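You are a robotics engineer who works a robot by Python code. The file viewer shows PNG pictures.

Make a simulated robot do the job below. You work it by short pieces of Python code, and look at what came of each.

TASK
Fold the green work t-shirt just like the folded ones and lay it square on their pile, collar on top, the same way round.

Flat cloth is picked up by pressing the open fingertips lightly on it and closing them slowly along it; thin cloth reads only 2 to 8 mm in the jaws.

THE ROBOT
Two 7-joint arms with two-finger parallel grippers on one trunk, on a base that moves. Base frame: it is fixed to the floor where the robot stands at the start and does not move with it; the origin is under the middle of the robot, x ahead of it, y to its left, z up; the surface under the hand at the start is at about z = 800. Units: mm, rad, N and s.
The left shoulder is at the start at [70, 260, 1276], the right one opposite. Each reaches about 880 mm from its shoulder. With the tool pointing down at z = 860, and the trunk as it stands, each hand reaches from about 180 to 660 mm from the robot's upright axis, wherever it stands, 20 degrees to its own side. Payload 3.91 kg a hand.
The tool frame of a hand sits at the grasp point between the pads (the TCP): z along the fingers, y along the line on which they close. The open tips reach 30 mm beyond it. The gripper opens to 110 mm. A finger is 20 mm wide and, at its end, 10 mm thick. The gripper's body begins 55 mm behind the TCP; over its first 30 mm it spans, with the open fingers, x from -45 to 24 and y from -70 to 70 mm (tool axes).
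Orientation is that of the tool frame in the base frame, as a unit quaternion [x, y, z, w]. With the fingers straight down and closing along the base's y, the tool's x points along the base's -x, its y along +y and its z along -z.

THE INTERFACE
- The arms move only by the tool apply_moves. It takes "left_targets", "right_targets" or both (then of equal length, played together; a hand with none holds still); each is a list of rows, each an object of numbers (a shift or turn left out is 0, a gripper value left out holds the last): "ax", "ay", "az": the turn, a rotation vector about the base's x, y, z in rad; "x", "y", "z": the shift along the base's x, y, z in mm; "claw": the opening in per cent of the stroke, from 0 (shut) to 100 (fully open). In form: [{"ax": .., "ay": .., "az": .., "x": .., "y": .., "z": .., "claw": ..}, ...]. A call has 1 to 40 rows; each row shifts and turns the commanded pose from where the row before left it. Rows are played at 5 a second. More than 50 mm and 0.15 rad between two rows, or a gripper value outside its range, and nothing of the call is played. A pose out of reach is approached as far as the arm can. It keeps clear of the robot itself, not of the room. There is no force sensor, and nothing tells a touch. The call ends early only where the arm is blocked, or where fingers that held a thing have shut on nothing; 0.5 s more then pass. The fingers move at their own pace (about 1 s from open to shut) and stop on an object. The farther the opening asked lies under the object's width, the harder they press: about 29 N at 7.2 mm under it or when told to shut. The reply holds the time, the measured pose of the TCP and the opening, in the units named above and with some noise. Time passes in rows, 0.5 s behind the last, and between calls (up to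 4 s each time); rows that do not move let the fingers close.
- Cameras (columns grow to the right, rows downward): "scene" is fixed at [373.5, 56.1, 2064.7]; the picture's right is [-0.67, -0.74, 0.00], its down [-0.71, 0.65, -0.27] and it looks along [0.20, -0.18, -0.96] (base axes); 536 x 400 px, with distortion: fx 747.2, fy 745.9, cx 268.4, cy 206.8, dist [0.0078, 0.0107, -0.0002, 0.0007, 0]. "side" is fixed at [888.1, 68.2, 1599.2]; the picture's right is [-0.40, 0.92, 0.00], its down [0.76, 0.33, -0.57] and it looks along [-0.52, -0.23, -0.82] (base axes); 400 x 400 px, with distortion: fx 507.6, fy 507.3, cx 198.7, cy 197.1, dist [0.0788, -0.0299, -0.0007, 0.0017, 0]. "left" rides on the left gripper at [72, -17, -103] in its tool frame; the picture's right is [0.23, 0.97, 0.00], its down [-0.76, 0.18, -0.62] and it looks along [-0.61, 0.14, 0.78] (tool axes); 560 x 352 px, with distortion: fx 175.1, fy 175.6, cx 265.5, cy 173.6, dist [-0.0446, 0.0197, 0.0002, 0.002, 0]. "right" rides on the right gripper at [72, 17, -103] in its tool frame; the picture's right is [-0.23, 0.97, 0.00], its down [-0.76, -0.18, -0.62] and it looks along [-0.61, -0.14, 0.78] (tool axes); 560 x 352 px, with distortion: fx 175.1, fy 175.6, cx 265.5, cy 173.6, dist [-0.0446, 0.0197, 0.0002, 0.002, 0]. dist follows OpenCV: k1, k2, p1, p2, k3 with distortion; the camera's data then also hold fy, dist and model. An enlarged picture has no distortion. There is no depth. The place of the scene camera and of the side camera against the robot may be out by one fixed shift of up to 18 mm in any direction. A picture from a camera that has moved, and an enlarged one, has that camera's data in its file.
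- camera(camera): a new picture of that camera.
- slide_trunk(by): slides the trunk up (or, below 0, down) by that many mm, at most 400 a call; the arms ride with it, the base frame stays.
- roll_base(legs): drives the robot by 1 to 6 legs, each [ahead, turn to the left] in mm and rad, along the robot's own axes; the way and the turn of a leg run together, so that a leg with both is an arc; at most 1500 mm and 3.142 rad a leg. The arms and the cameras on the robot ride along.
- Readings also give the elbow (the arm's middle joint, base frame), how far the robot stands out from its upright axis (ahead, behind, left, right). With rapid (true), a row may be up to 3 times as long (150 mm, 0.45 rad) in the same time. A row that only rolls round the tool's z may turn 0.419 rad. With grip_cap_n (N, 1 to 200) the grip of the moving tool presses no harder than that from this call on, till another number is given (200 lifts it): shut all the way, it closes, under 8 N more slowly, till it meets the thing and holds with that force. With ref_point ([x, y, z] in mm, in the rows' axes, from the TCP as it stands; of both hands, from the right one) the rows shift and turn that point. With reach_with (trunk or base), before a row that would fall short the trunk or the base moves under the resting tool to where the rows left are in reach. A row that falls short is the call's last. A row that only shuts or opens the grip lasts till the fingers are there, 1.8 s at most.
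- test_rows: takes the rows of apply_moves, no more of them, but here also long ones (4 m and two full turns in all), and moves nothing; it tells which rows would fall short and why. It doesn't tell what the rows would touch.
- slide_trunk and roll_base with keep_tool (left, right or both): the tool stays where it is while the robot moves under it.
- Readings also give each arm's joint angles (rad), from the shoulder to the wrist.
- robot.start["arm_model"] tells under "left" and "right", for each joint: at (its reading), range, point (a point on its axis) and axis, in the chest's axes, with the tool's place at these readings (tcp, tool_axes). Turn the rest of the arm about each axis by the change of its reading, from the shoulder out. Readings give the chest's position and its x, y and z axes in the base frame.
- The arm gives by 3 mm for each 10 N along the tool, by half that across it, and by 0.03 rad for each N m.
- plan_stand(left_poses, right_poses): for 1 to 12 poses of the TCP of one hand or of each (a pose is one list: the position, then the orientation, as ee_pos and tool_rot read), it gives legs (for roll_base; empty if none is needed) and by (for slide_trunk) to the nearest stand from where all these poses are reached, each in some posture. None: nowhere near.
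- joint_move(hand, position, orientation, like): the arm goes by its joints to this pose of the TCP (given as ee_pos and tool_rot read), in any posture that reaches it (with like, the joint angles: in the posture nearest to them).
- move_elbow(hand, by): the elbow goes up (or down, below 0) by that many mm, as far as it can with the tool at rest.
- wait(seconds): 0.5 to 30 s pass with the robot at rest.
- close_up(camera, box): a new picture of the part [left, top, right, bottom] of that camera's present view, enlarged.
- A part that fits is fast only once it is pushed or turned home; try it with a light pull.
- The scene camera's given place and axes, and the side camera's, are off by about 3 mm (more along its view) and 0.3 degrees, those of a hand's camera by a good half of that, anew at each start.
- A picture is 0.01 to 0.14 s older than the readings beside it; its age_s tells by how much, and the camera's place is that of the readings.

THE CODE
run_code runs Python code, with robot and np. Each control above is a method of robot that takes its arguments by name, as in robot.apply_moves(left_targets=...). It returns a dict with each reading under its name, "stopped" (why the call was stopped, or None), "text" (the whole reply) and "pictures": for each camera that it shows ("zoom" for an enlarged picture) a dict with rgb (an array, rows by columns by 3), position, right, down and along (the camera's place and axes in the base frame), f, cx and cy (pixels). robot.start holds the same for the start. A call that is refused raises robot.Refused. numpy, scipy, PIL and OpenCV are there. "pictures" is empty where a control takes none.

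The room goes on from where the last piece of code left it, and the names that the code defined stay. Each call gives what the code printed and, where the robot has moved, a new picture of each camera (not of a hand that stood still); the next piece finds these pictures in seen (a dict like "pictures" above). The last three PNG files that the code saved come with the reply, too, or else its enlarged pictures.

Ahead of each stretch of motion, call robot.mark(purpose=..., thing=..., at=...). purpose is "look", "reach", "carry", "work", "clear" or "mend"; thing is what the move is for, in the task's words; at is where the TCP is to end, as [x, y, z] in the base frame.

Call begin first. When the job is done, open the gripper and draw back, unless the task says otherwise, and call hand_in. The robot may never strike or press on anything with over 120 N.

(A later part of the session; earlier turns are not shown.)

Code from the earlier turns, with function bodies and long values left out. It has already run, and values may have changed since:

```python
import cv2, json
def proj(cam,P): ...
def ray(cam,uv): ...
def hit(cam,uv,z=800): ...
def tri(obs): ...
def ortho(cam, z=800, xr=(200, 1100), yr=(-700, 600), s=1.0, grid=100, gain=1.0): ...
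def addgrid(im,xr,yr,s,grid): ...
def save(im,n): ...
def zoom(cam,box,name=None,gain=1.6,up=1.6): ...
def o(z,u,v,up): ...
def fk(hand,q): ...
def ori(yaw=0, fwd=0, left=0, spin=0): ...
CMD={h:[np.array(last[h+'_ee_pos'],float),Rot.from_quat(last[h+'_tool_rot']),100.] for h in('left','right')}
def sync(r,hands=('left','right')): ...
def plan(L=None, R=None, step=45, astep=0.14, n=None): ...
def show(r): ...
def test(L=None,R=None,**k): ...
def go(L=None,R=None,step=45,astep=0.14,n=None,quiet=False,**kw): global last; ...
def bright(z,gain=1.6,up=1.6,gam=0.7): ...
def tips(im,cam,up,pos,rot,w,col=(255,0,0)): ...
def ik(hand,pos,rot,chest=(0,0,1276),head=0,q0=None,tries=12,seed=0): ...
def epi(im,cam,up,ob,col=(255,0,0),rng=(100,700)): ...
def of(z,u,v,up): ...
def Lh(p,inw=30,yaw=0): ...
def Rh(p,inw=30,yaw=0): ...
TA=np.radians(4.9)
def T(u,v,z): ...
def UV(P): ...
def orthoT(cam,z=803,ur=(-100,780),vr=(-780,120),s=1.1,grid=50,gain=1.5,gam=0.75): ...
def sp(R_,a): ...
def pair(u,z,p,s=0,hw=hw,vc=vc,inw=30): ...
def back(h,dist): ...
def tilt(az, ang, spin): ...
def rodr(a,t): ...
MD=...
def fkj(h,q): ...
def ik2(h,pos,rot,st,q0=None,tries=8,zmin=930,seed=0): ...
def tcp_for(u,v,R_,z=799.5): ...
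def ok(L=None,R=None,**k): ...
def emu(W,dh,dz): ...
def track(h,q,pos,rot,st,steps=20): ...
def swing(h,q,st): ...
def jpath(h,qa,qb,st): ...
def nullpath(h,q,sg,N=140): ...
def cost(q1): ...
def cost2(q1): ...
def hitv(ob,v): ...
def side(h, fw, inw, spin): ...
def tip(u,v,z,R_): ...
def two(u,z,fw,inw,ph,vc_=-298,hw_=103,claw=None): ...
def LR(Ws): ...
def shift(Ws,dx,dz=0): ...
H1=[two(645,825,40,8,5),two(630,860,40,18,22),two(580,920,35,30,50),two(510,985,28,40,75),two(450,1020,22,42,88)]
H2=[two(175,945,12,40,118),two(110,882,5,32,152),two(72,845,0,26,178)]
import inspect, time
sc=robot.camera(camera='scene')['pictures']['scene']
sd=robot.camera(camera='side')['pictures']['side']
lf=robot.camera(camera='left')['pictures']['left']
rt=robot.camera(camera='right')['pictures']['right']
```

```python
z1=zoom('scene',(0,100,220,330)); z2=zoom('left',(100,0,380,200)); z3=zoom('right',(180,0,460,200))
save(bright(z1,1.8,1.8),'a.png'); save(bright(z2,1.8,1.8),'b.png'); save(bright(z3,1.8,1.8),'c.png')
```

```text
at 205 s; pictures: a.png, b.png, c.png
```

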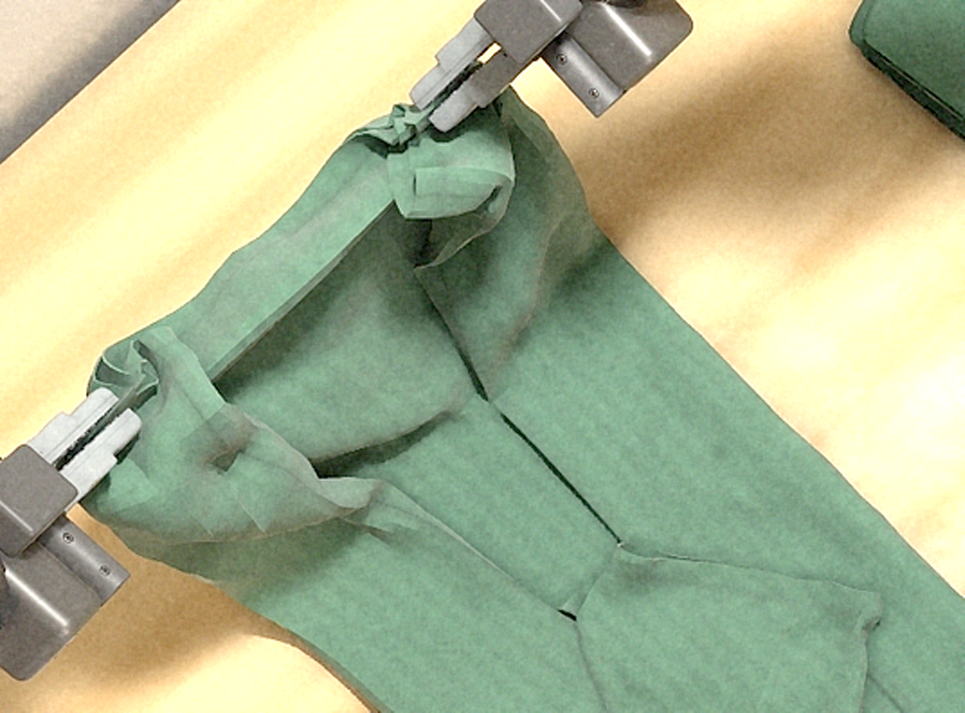

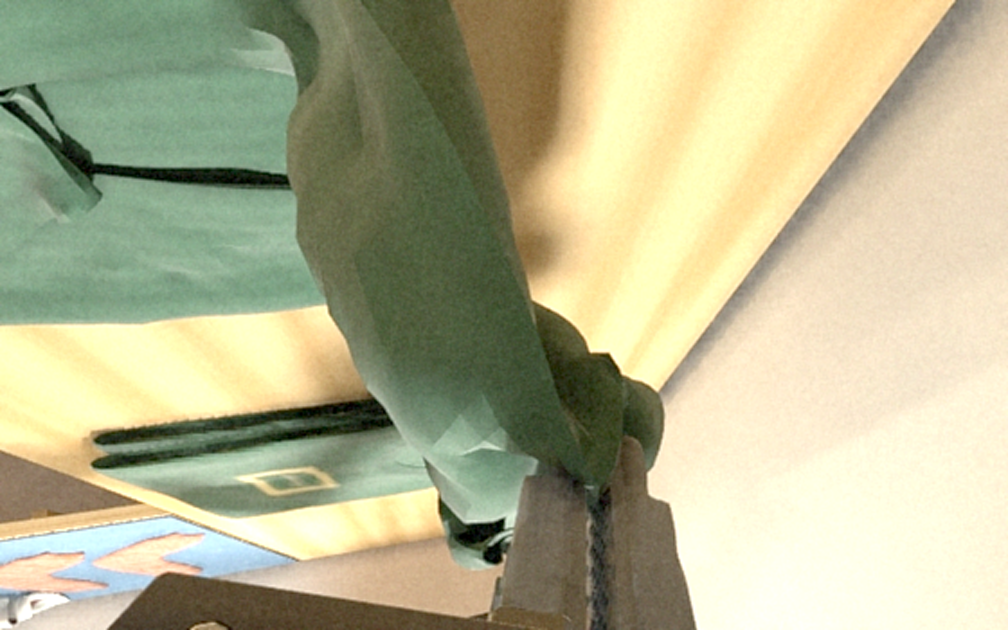

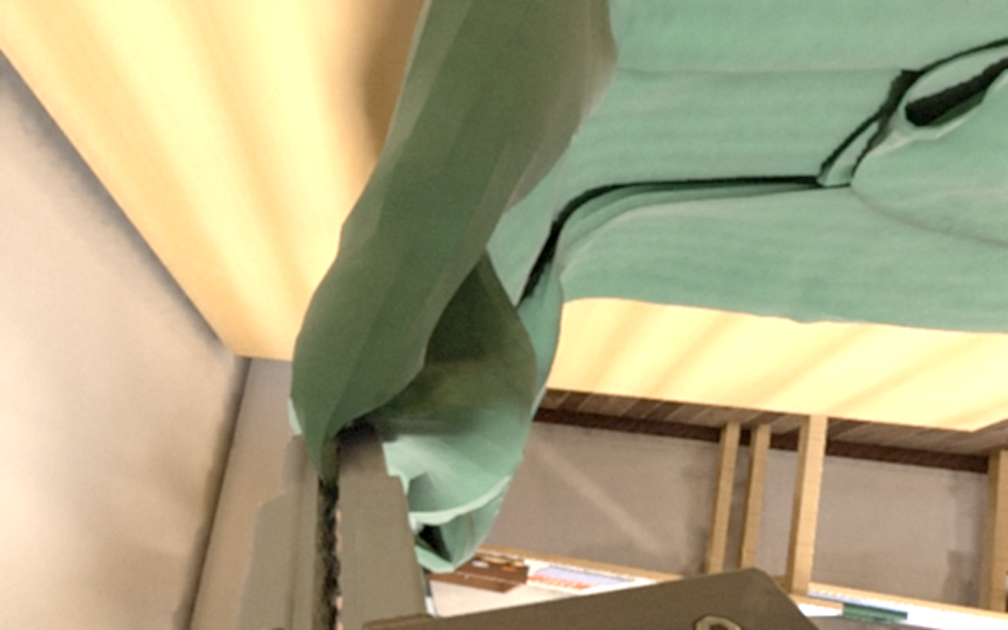

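```python
r=robot.roll_base(legs=[[-200,0]]); last=r; sync(r); show(r)
for h in ('left','right'):
    print(h, UV(CMD[h][0]+30*CMD[h][1].apply([0,0,1])))
z1=zoom('scene',(60,130,360,400)); save(bright(z1,1.7,1.8),'a.png')
```

```text
left [ 572.5  151.1 1041.3] err [0. 0. 0.] aerr 0.000 w 4.0 q [1.803, 0.712, -1.813, 1.838, -0.616, 0.143, 1.124] elb [325.0, 497.0, 1249.0]
right [ 594.4  -94.7 1040.9] err [0. 0. 0.] aerr 0.000 w 3.6 q [1.763, 0.733, -1.744, 1.827, -0.677, 0.152, 1.091] elb [406.0, -475.0, 1238.0]
t 207.0 stopped None base [-2.0, -15.0, 0.087] chest z 1186.0
left [ 242.8 -195.7]
right [ 243.6 -402.3]
at 207 s; pictures: scene, right, left, side, a.png
```

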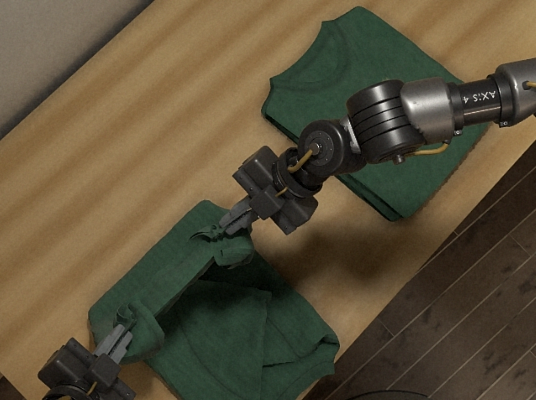

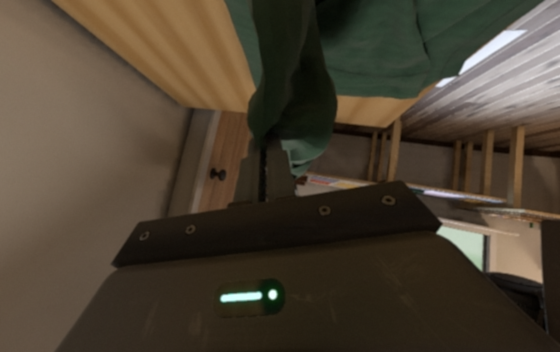

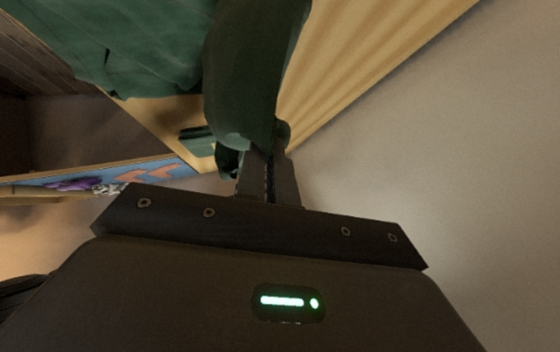

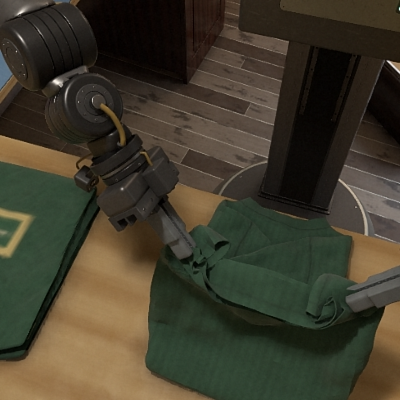

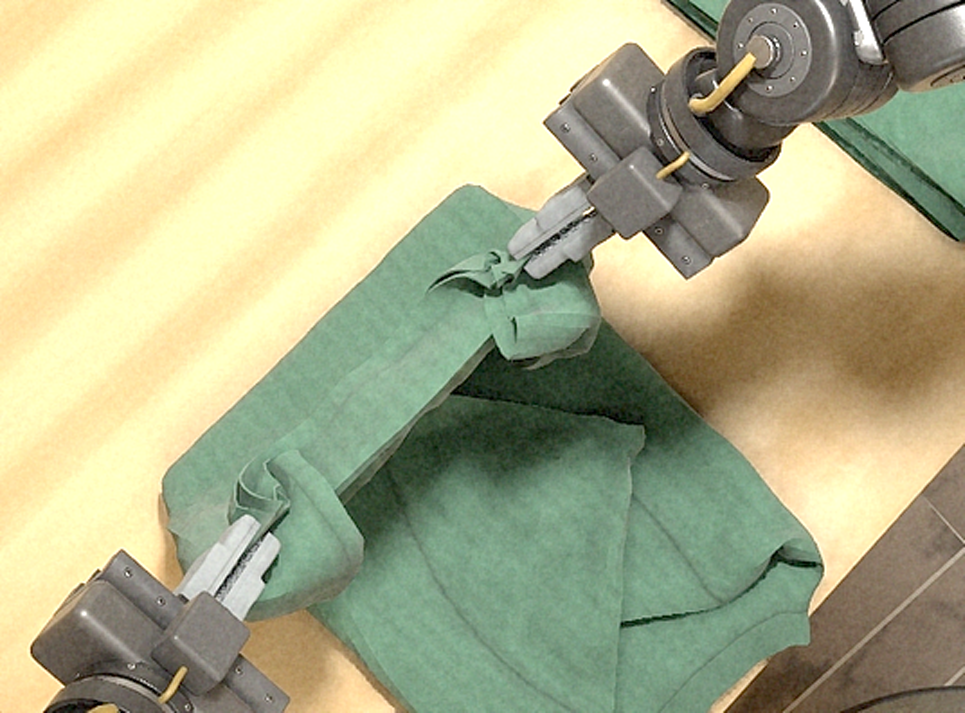

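```python
z1=zoom('side',(130,190,400,400)); z2=zoom('left',(130,0,380,200)); z3=zoom('right',(180,0,430,200))
save(bright(z1,1.8,2.2),'a.png'); save(np.hstack([bright(z2,2.0,1.4),bright(z3,2.0,1.4)]),'b.png')
sc=robot.camera(camera='scene')['pictures']['scene']
save(orthoT(sc,z=810,ur=(-50,500),vr=(-520,-80),s=1.8),'c.png')
```

```text
at 208 s; pictures: a.png, b.png, c.png
```

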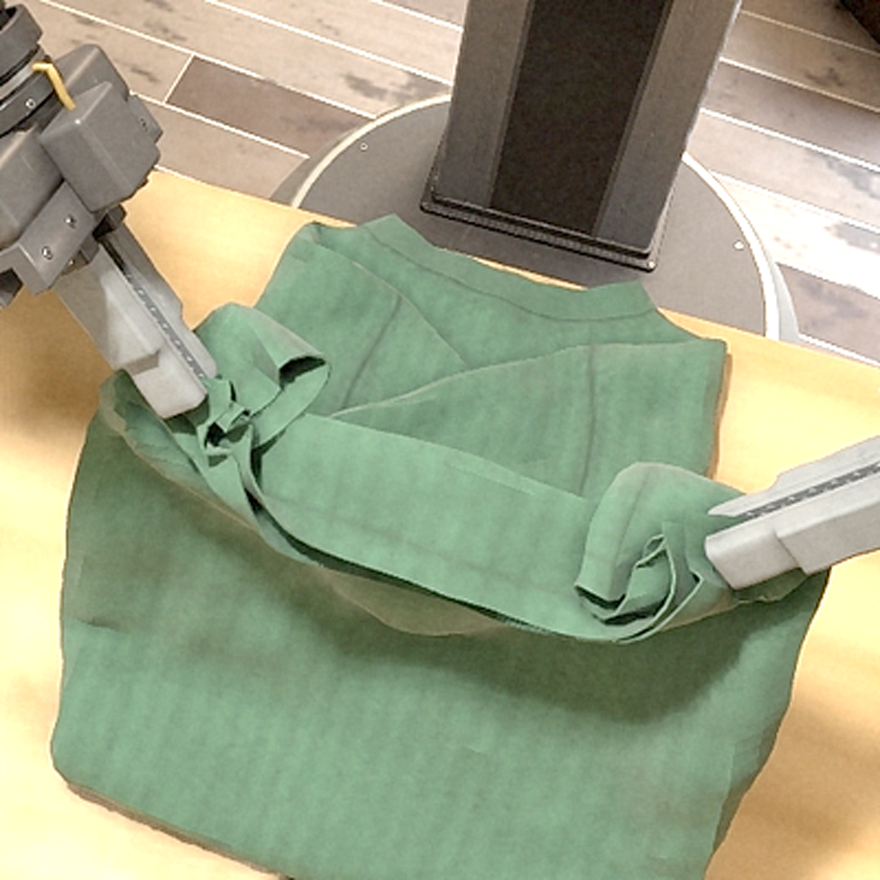

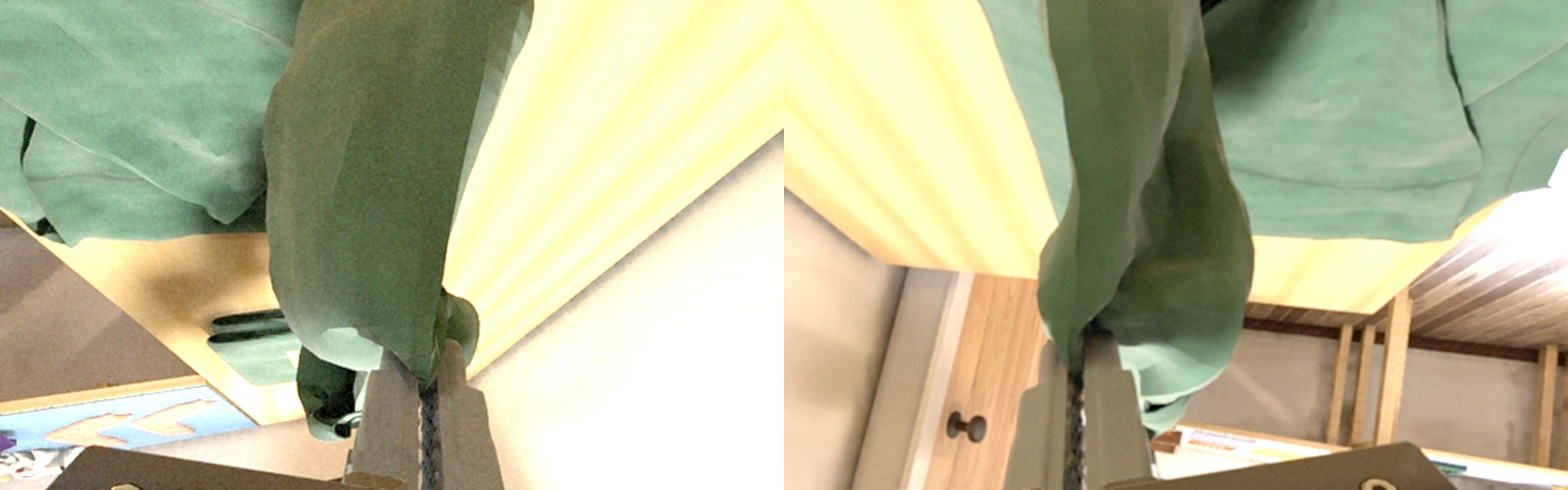

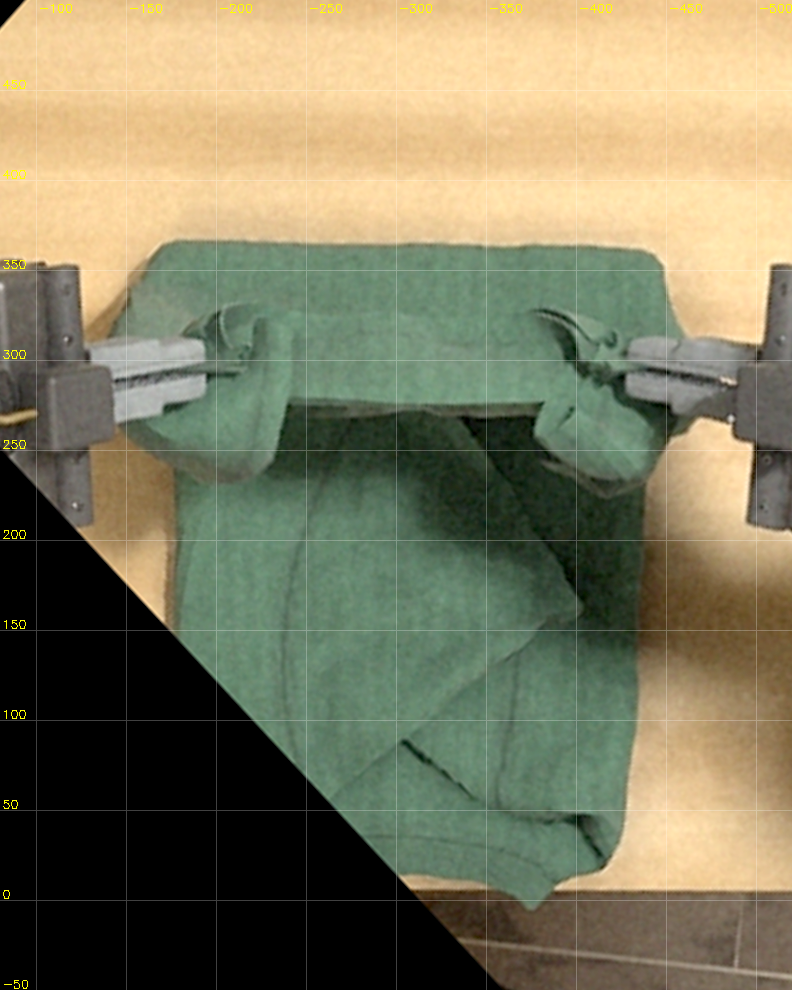

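```python
H2=[two(170,945,12,40,118,hw_=108),two(108,882,5,32,152,hw_=115)]
if ok(**LR(H2)):
    r=go(**LR(H2))
    z1=zoom('side',(130,150,400,400)); save(bright(z1,1.8,2.2),'a.png')
    sc=robot.camera(camera='scene')['pictures']['scene']
    save(orthoT(sc,z=810,ur=(-50,500),vr=(-520,-80),s=1.8),'c.png')
```

```text
left [445.  148.6 906.1] err [ 1.3  0.1 -1.2] aerr 0.004 w 4.0 q [1.716, 0.688, -2.019, 2.108, -0.641, -0.037, 0.237] elb [335.0, 492.0, 1217.0]
right [ 466.9 -112.1  906.3] err [ 0.9  0.2 -1. ] aerr 0.006 w 3.6 q [1.679, 0.717, -1.957, 2.112, -0.7, -0.037, 0.222] elb [412.0, -471.0, 1207.0]
t 210.0 stopped None base [-2.0, -15.0, 0.087] chest z 1185.4
at 210 s; pictures: scene, right, left, side, a.png, c.png
```

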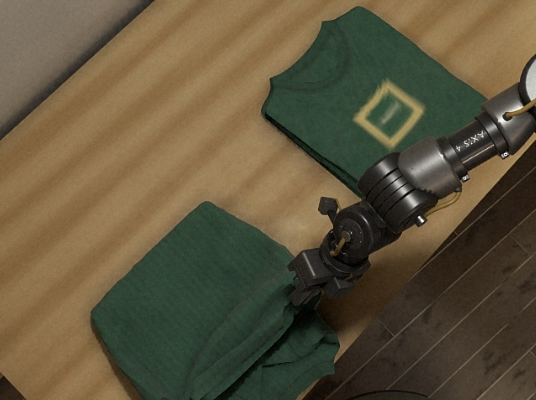

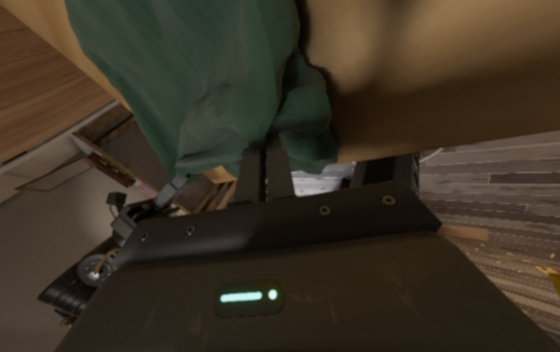

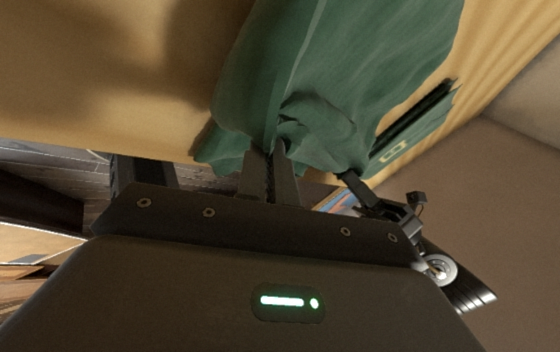

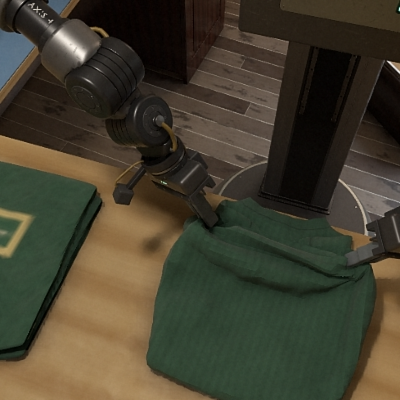

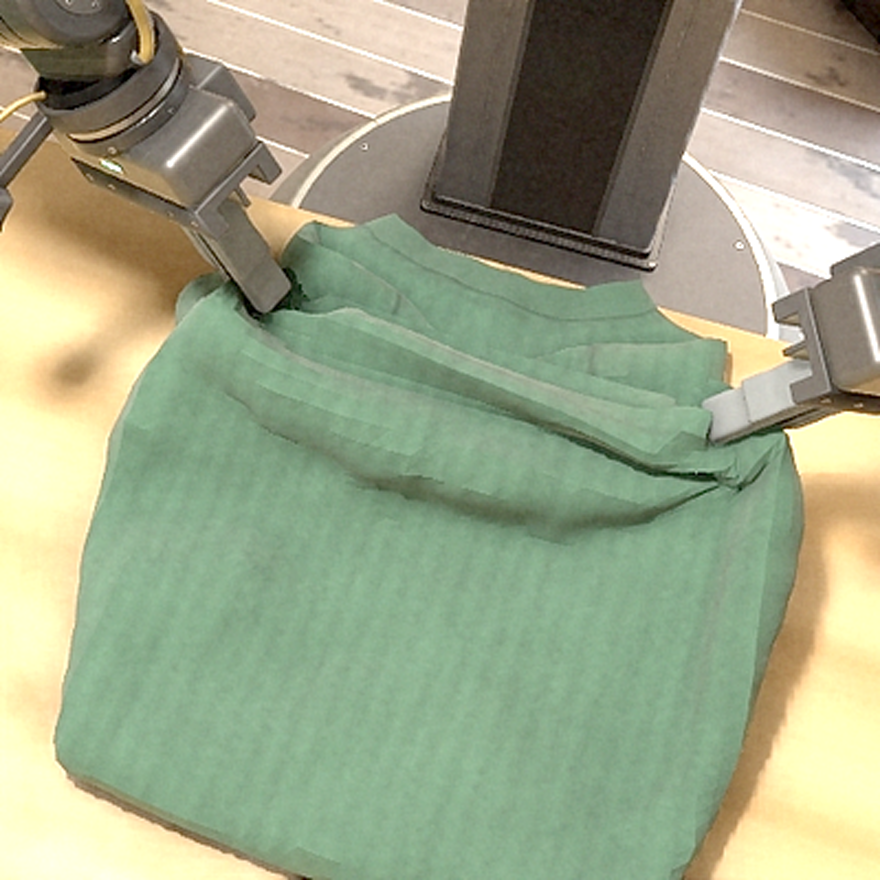

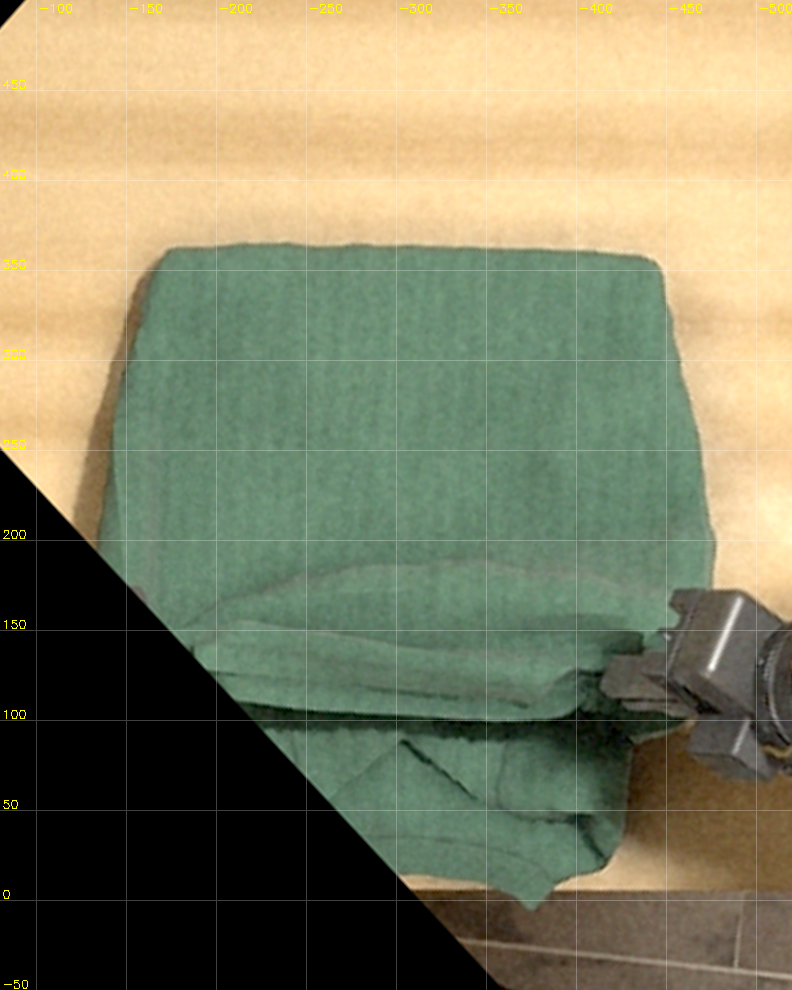

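```python
z2=zoom('left',(170,0,450,220)); z3=zoom('right',(110,0,390,220)); z1=zoom('scene',(170,230,350,400))
save(bright(z2,2.0,1.9),'a.png'); save(bright(z3,2.2,1.9),'b.png'); save(bright(z1,2.0,1.8),'c.png')
print(last['text'])
import shutil, os
print(shutil.which('gcc'),shutil.which('cc'),os.cpu_count())
print(MD['left']['lo'],MD['left']['hi'])
```

```text
t: 210.0
left_ee_pos: [445.0, 148.6, 906.1]
left_tool_rot: [0.924, 0.26, -0.016, 0.279]
left_grip_width: 4.0
left_joint angles: [1.716, 0.688, -2.019, 2.108, -0.641, -0.037, 0.237]
left_elbow: [335.0, 492.0, 1217.0]
right_ee_pos: [466.9, -112.1, 906.3]
right_tool_rot: [0.944, -0.18, -0.04, -0.274]
right_grip_width: 3.6
right_joint angles: [1.679, 0.717, -1.957, 2.112, -0.7, -0.037, 0.222]
right_elbow: [412.0, -471.0, 1207.0]
left joints allow a turn about the tool's z of: [3.316, -2.793]
right joints allow a turn about the tool's z of: [2.793, -3.142]
trunk travel left (down, up): [-696.0, 244.0]
robot x, y, heading: [-2.0, -15.0, 0.087]
stands out: [540.0, 280.0, 560.0, 560.0]
chest position: [-1.7, -17.5, 1185.4]
chest axes: [[0.9963, 0.0854, -0.0002], [-0.0854, 0.9963, -0.0001], [0.0002, 0.0001, 1.0]]
None None 2
[-1.15192 -0.40143 -2.56563  0.03491 -1.46608 -2.00713 -3.00197] [2.96706 2.56563 2.56563 2.51327 1.46608 2.00713 3.00197]
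at 210 s; pictures: a.png, b.png, c.png
```

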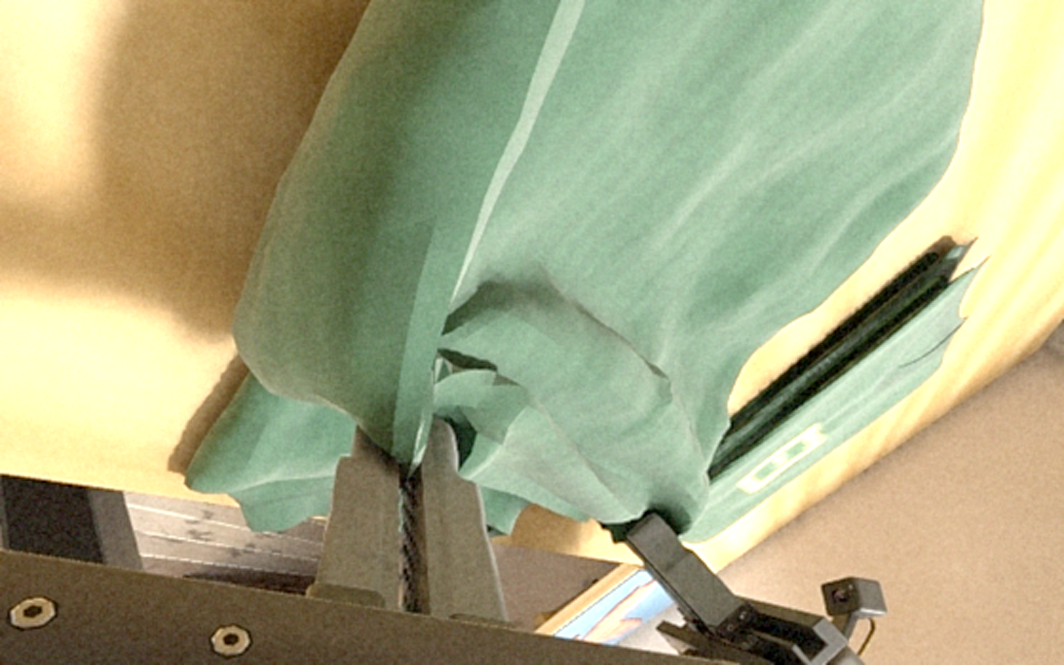

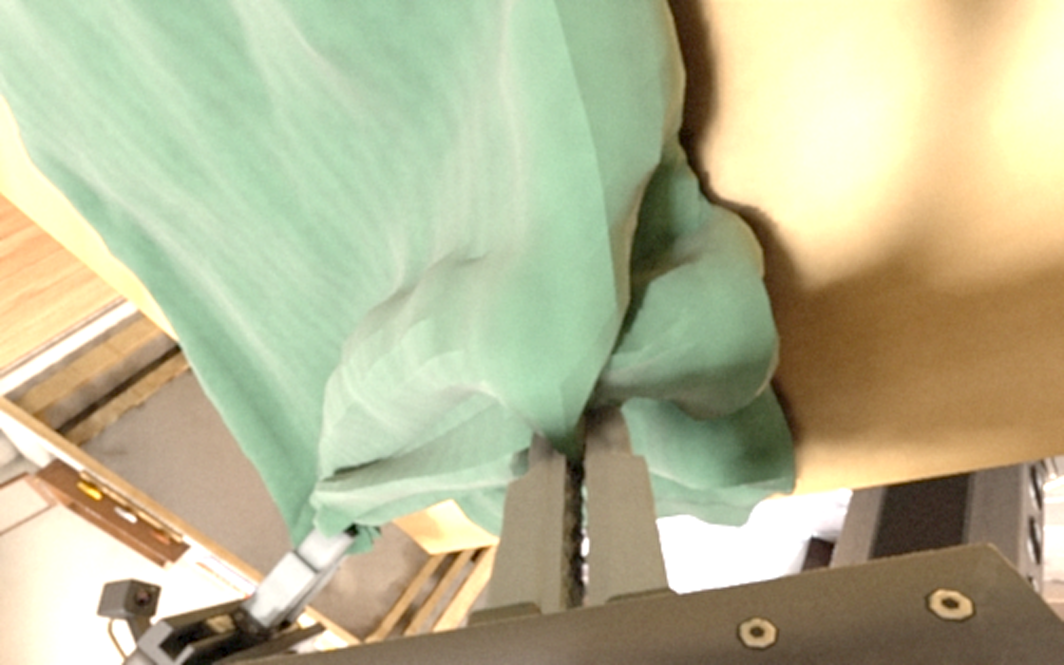

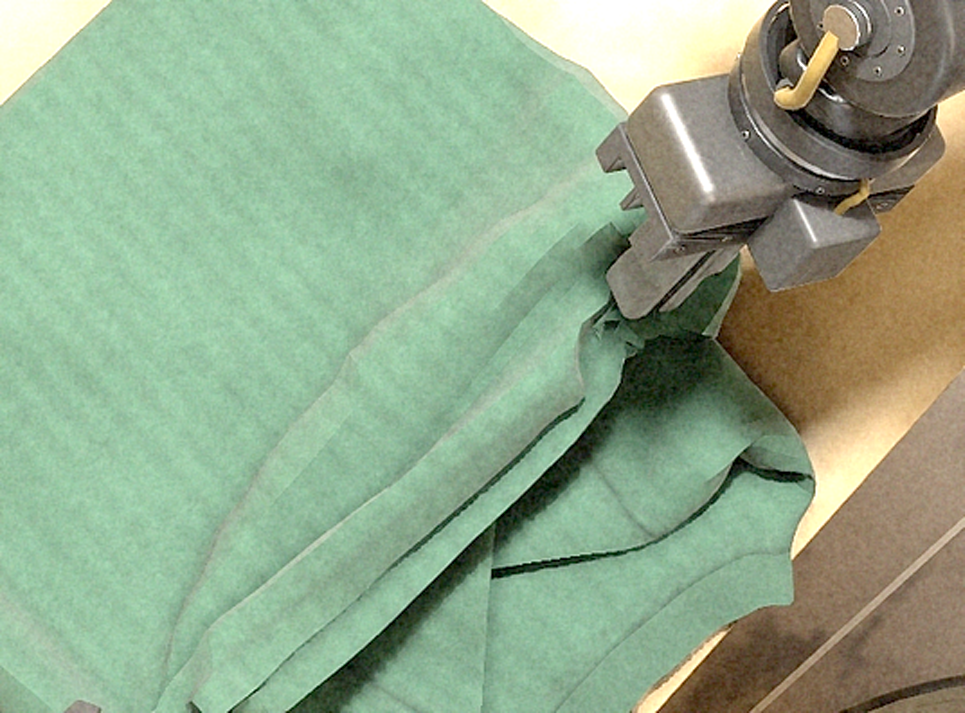

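```python
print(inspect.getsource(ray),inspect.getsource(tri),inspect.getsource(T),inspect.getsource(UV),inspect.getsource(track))
sd=robot.camera(camera='side')['pictures']['side']
d1=ray(sd,(203,108)); d2=ray(sd,(240,28))
o1=np.array(sd['position'])-np.array([200.8,-0.3,0]); o2=np.array(sd['position'])-np.array([-2,-15,0])
d1=np.array(d1).ravel()[-3:]; d2=np.array(d2).ravel()[-3:]
t=np.linalg.lstsq(np.c_[d1,-d2],o2-o1,rcond=None)[0]; print('chest corner rel. base',o1+t[0]*d1,o2+t[1]*d2)
for cz in (1185,1120):
  for u in (460,490,520,550):
    out=[]
    for inw in (5,15):
        a=side('left',-4,inw,270); b=side('right',-4,inw,90)
        ml=ik2('left',tip(u,-298+75,803,a),a,(225,5,5,cz),tries=3); mr=ik2('right',tip(u,-298-75,803,b),b,(225,5,5,cz),tries=3)
        out.append((inw,round(ml[0],2),round(mr[0],2)))
    print(cz,u,out,np.round(ml[1],2),np.round(ml[2]))
```

```text
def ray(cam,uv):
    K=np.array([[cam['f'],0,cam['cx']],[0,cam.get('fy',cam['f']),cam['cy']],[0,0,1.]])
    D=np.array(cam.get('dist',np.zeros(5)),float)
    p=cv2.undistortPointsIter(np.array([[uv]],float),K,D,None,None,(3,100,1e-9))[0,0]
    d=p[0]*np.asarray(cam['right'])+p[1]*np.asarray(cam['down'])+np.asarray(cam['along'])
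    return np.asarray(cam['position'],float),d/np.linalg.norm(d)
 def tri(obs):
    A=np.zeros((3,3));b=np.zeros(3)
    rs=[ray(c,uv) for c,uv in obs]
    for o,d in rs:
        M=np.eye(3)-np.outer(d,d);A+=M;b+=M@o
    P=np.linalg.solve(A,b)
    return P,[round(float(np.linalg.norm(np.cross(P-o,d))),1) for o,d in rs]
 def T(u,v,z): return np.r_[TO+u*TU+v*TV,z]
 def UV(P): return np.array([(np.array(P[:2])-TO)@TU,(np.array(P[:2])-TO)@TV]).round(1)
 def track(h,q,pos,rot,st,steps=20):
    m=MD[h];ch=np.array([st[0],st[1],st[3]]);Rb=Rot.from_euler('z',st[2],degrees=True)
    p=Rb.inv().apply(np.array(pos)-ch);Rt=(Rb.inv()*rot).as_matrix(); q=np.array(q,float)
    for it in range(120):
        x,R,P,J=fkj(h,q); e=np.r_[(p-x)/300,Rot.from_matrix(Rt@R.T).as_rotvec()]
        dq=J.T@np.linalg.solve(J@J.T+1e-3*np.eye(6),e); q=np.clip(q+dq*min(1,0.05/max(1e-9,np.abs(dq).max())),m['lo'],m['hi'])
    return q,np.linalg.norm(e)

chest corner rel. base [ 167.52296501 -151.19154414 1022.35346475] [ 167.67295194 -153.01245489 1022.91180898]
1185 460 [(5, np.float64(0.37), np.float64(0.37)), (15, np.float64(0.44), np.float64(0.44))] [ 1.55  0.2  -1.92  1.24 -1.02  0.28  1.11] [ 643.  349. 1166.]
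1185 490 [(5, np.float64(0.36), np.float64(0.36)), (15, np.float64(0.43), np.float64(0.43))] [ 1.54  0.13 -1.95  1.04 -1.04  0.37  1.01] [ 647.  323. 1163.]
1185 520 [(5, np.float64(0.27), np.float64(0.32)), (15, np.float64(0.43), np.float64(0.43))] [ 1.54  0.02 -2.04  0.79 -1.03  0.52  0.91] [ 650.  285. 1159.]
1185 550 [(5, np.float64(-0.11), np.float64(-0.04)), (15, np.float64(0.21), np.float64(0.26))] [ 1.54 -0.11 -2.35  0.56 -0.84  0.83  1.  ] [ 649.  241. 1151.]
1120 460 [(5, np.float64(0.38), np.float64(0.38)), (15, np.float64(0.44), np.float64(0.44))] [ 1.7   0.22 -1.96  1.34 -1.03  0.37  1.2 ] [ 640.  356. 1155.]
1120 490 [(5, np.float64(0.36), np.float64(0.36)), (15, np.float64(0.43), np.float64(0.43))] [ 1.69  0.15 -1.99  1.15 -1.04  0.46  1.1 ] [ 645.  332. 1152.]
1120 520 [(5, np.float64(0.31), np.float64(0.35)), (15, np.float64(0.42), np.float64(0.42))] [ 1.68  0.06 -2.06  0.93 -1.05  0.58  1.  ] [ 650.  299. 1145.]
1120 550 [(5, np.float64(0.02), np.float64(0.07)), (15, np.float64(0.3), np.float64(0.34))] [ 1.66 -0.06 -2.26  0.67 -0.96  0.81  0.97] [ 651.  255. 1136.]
at 210 s; pictures: none, as the robot has not moved
```

```python
def withR(u,z,RL,RR,hw_,vc_=-298,claw=None): return (tip(u,vc_+hw_,z,RL),RL,claw),(tip(u,vc_-hw_,z,RR),RR,claw)
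for W in H1: print(UV(W[0][0]+30*W[0][1].apply([0,0,1])), np.round((W[0][0]+30*W[0][1].apply([0,0,1]))[2]), np.round(W[0][1].apply([0,0,1]),2), np.round(W[0][1].apply([0,1,0]),2))
B1=[two(138,935,10,38,125,hw_=113),two(173,985,14,42,98,hw_=112)]
B2=[withR(460,925,H1[2][0][1],H1[2][1][1],113),withR(495,865,H1[1][0][1],H1[1][1][1],114),withR(510,815,H1[0][0][1],H1[0][1][1],115)]
print(ok(**LR(B1)), ok(**LR(B1+shift(B2,-227))))
```

```text
[ 645. -195.] 825.0 [ 0.65 -0.08 -0.76] [ 0.07  1.   -0.05]
[ 630. -195.] 860.0 [ 0.64 -0.26 -0.73] [0.39 0.92 0.02]
[ 580. -195.] 920.0 [ 0.54 -0.46 -0.71] [0.76 0.62 0.18]
[ 510. -195.] 985.0 [ 0.41 -0.61 -0.68] [0.91 0.28 0.31]
[ 450. -195.] 1020.0 [ 0.33 -0.64 -0.69] [0.93 0.11 0.35]
True True
at 210 s; pictures: scene, side
```

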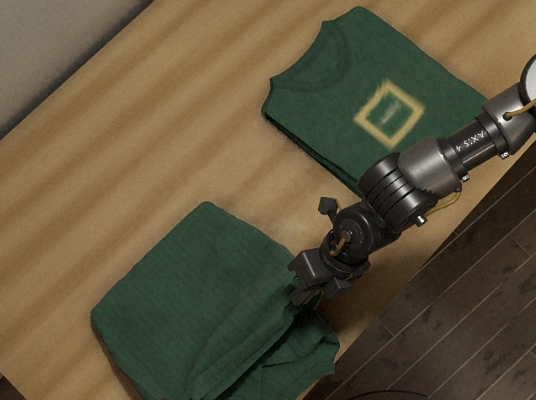

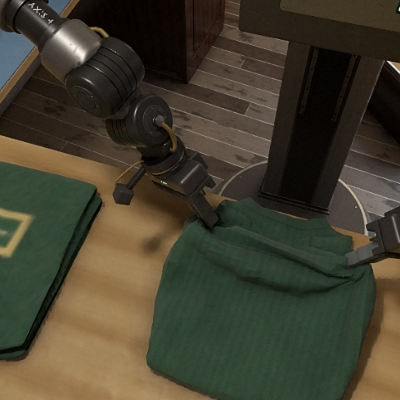

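```python
robot.mark(purpose='mend',thing='green work t-shirt (lay the hem back; its side flaps rolled open)',at=[float(x) for x in B2[-1][0][0]])
r=go(**LR(B1),quiet=True)
r=robot.roll_base(legs=[[222,0]]); last=r; sync(r); show(r)
for h in ('left','right'): print(h, UV(CMD[h][0]+30*CMD[h][1].apply([0,0,1])))
print(r['text'][-300:])
if ok(**LR(B2[:2])):
    r=go(**LR(B2[:2]))
z1=zoom('scene',(0,100,300,400)); save(bright(z1,1.7,1.8),'a.png')
```

```text
left [ 726.2  172.6 1004.7] err [0. 0. 0.] aerr 0.000 w 4.0 q [1.798, 0.782, -1.878, 2.021, -0.604, 0.117, 1.066] elb [526.0, 535.0, 1242.0]
right [ 748.2  -90.  1004.7] err [0. 0. 0.] aerr 0.000 w 3.6 q [1.751, 0.808, -1.803, 2.018, -0.661, 0.127, 1.044] elb [608.0, -481.0, 1230.0]
t 214.3 stopped None base [218.7, 2.8, 0.083] chest z 1185.9
left [ 394.7 -187.3]
right [ 394.1 -410.7]
127, 1.044]
right_elbow: [608.0, -481.0, 1230.0]
trunk travel left (down, up): [-696.0, 244.0]
robot x, y, heading: [218.7, 2.8, 0.083]
stands out: [570.0, 280.0, 580.0, 580.0]
chest position: [217.9, 1.0, 1185.9]
chest axes: [[0.9965, 0.0839, -0.0016], [-0.0839, 0.9965, 0.0], [0.0016, 0.0001, 1.0]]
left [812.4 172.2 887.5] err [-1.4 -0.4  0.6] aerr 0.005 w 3.8 q [1.525, 0.546, -1.876, 1.862, -0.654, -0.644, 2.128] elb [586.0, 465.0, 1162.0]
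right [833.9 -73.1 887.3] err [-1.  -0.1  0.4] aerr 0.003 w 3.6 q [1.473, 0.574, -1.791, 1.857, -0.696, -0.642, 2.079] elb [654.0, -404.0, 1147.0]
t 216.9 stopped None base [218.6, 2.8, 0.083] chest z 1186.4
at 217 s; pictures: scene, right, left, side, a.png
```

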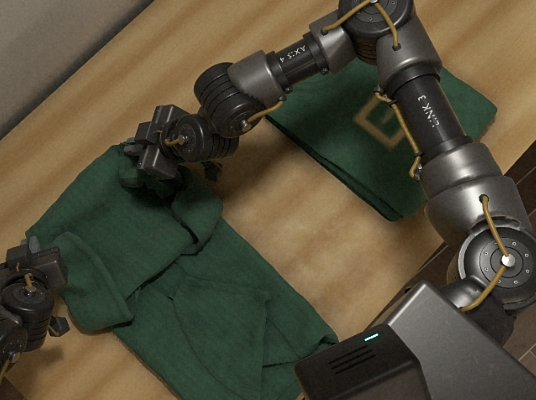

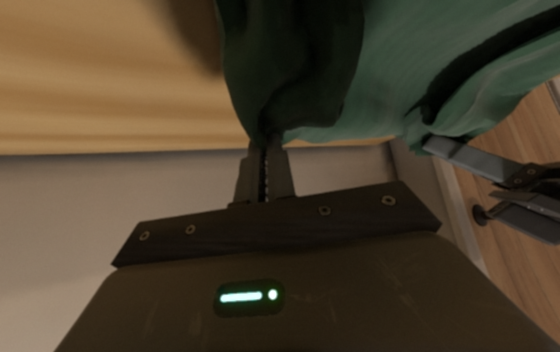

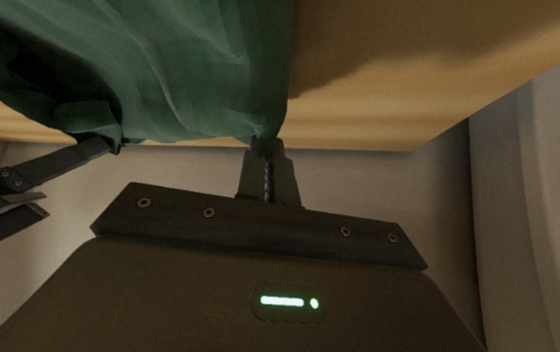

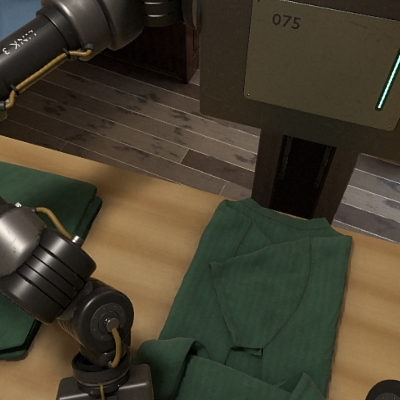

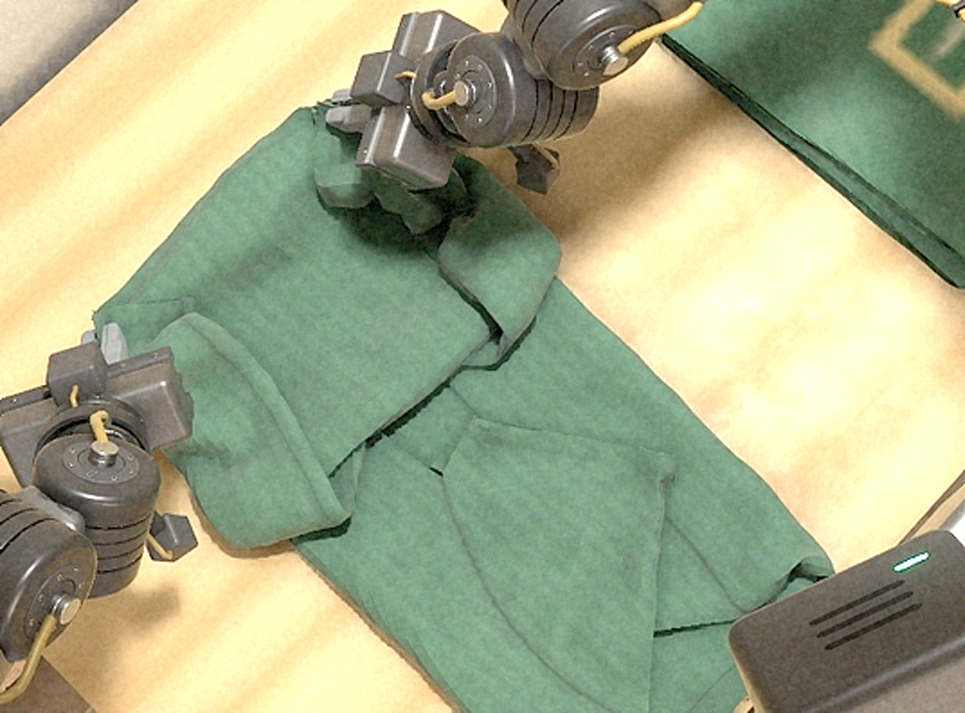

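```python
z1=zoom('scene',(10,120,250,360))
save(orthoT(z1,z=830,ur=(200,600),vr=(-520,-80),s=2.0),'a.png')
z2=zoom('left',(60,0,340,180)); z3=zoom('right',(200,0,480,180))
save(bright(z2,2.2,1.9),'b.png'); save(bright(z3,2.6,1.9),'c.png')
```

```text
at 217 s; pictures: a.png, b.png, c.png
```

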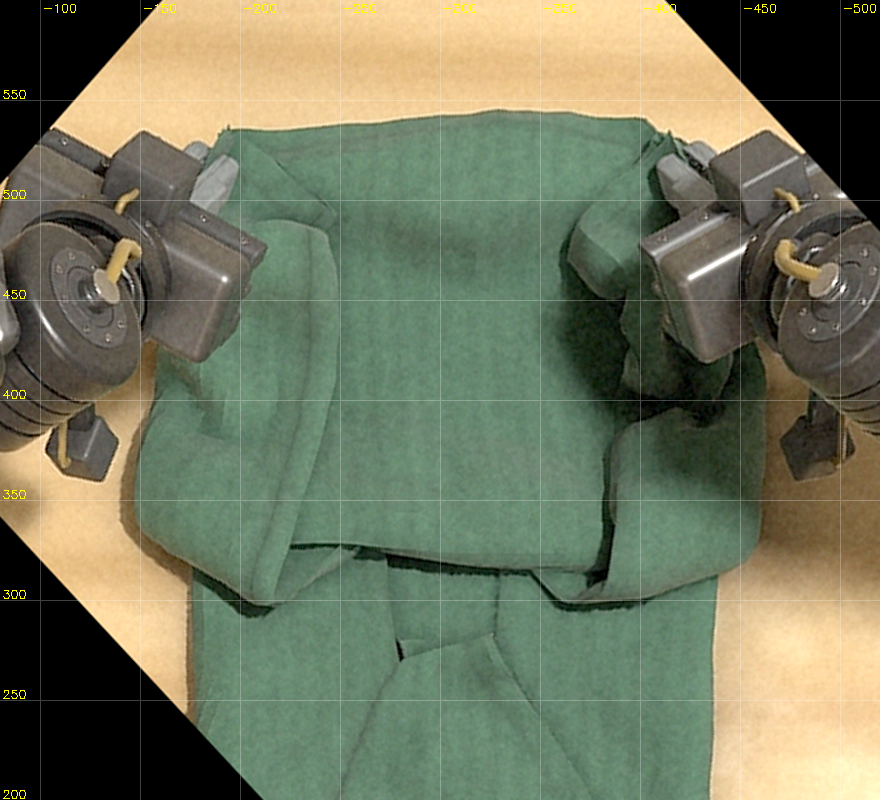

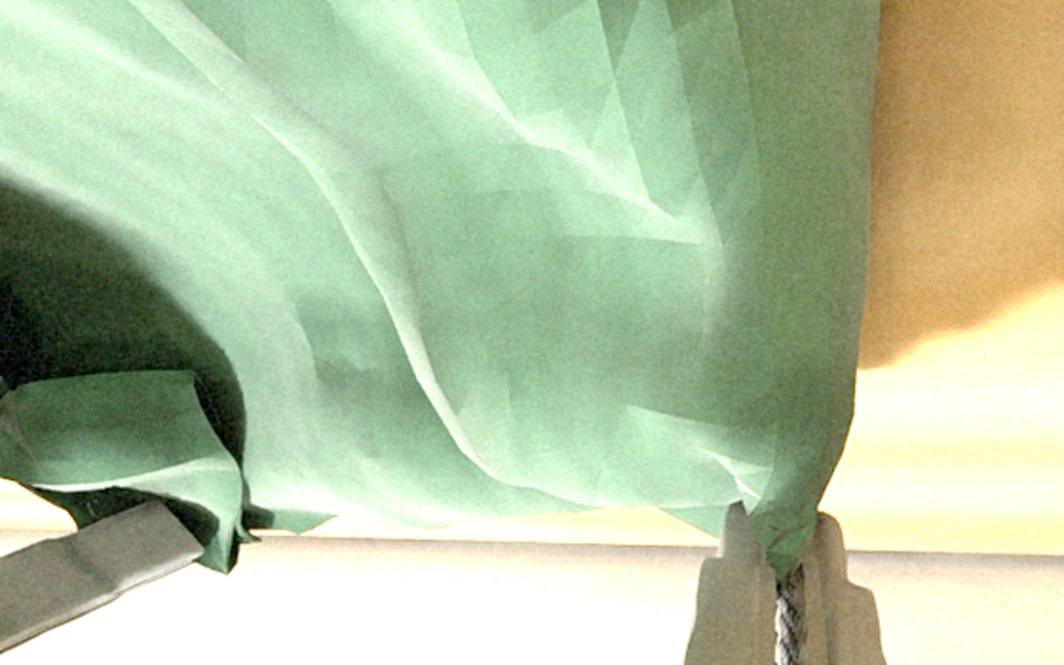

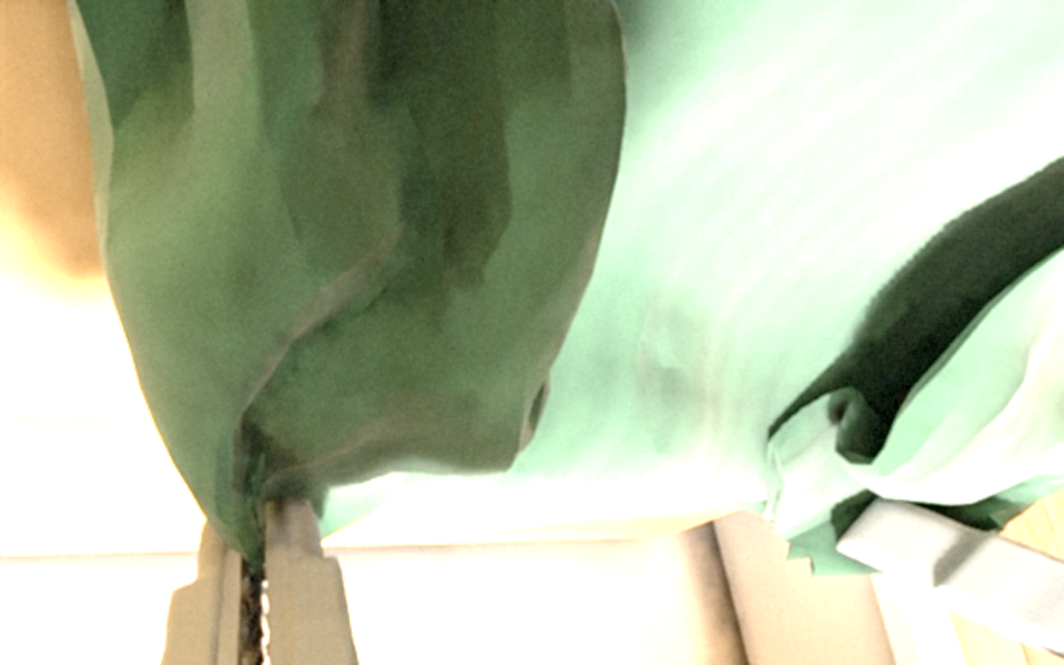

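```python
z1=zoom('scene',(15,205,115,305)); z2=zoom('scene',(100,130,200,230))
save(bright(z1,2.0,2.2),'a.png'); save(bright(z2,2.6,2.2,0.6),'b.png')
z3=zoom('left',(40,70,150,170)); z4=zoom('right',(380,50,500,170))
save(np.hstack([cv2.resize(bright(z3,2.0,1),(760,700)),cv2.resize(bright(z4,1.7,1),(700,700))]),'c.png')
```

```text
at 217 s; pictures: a.png, b.png, c.png
```

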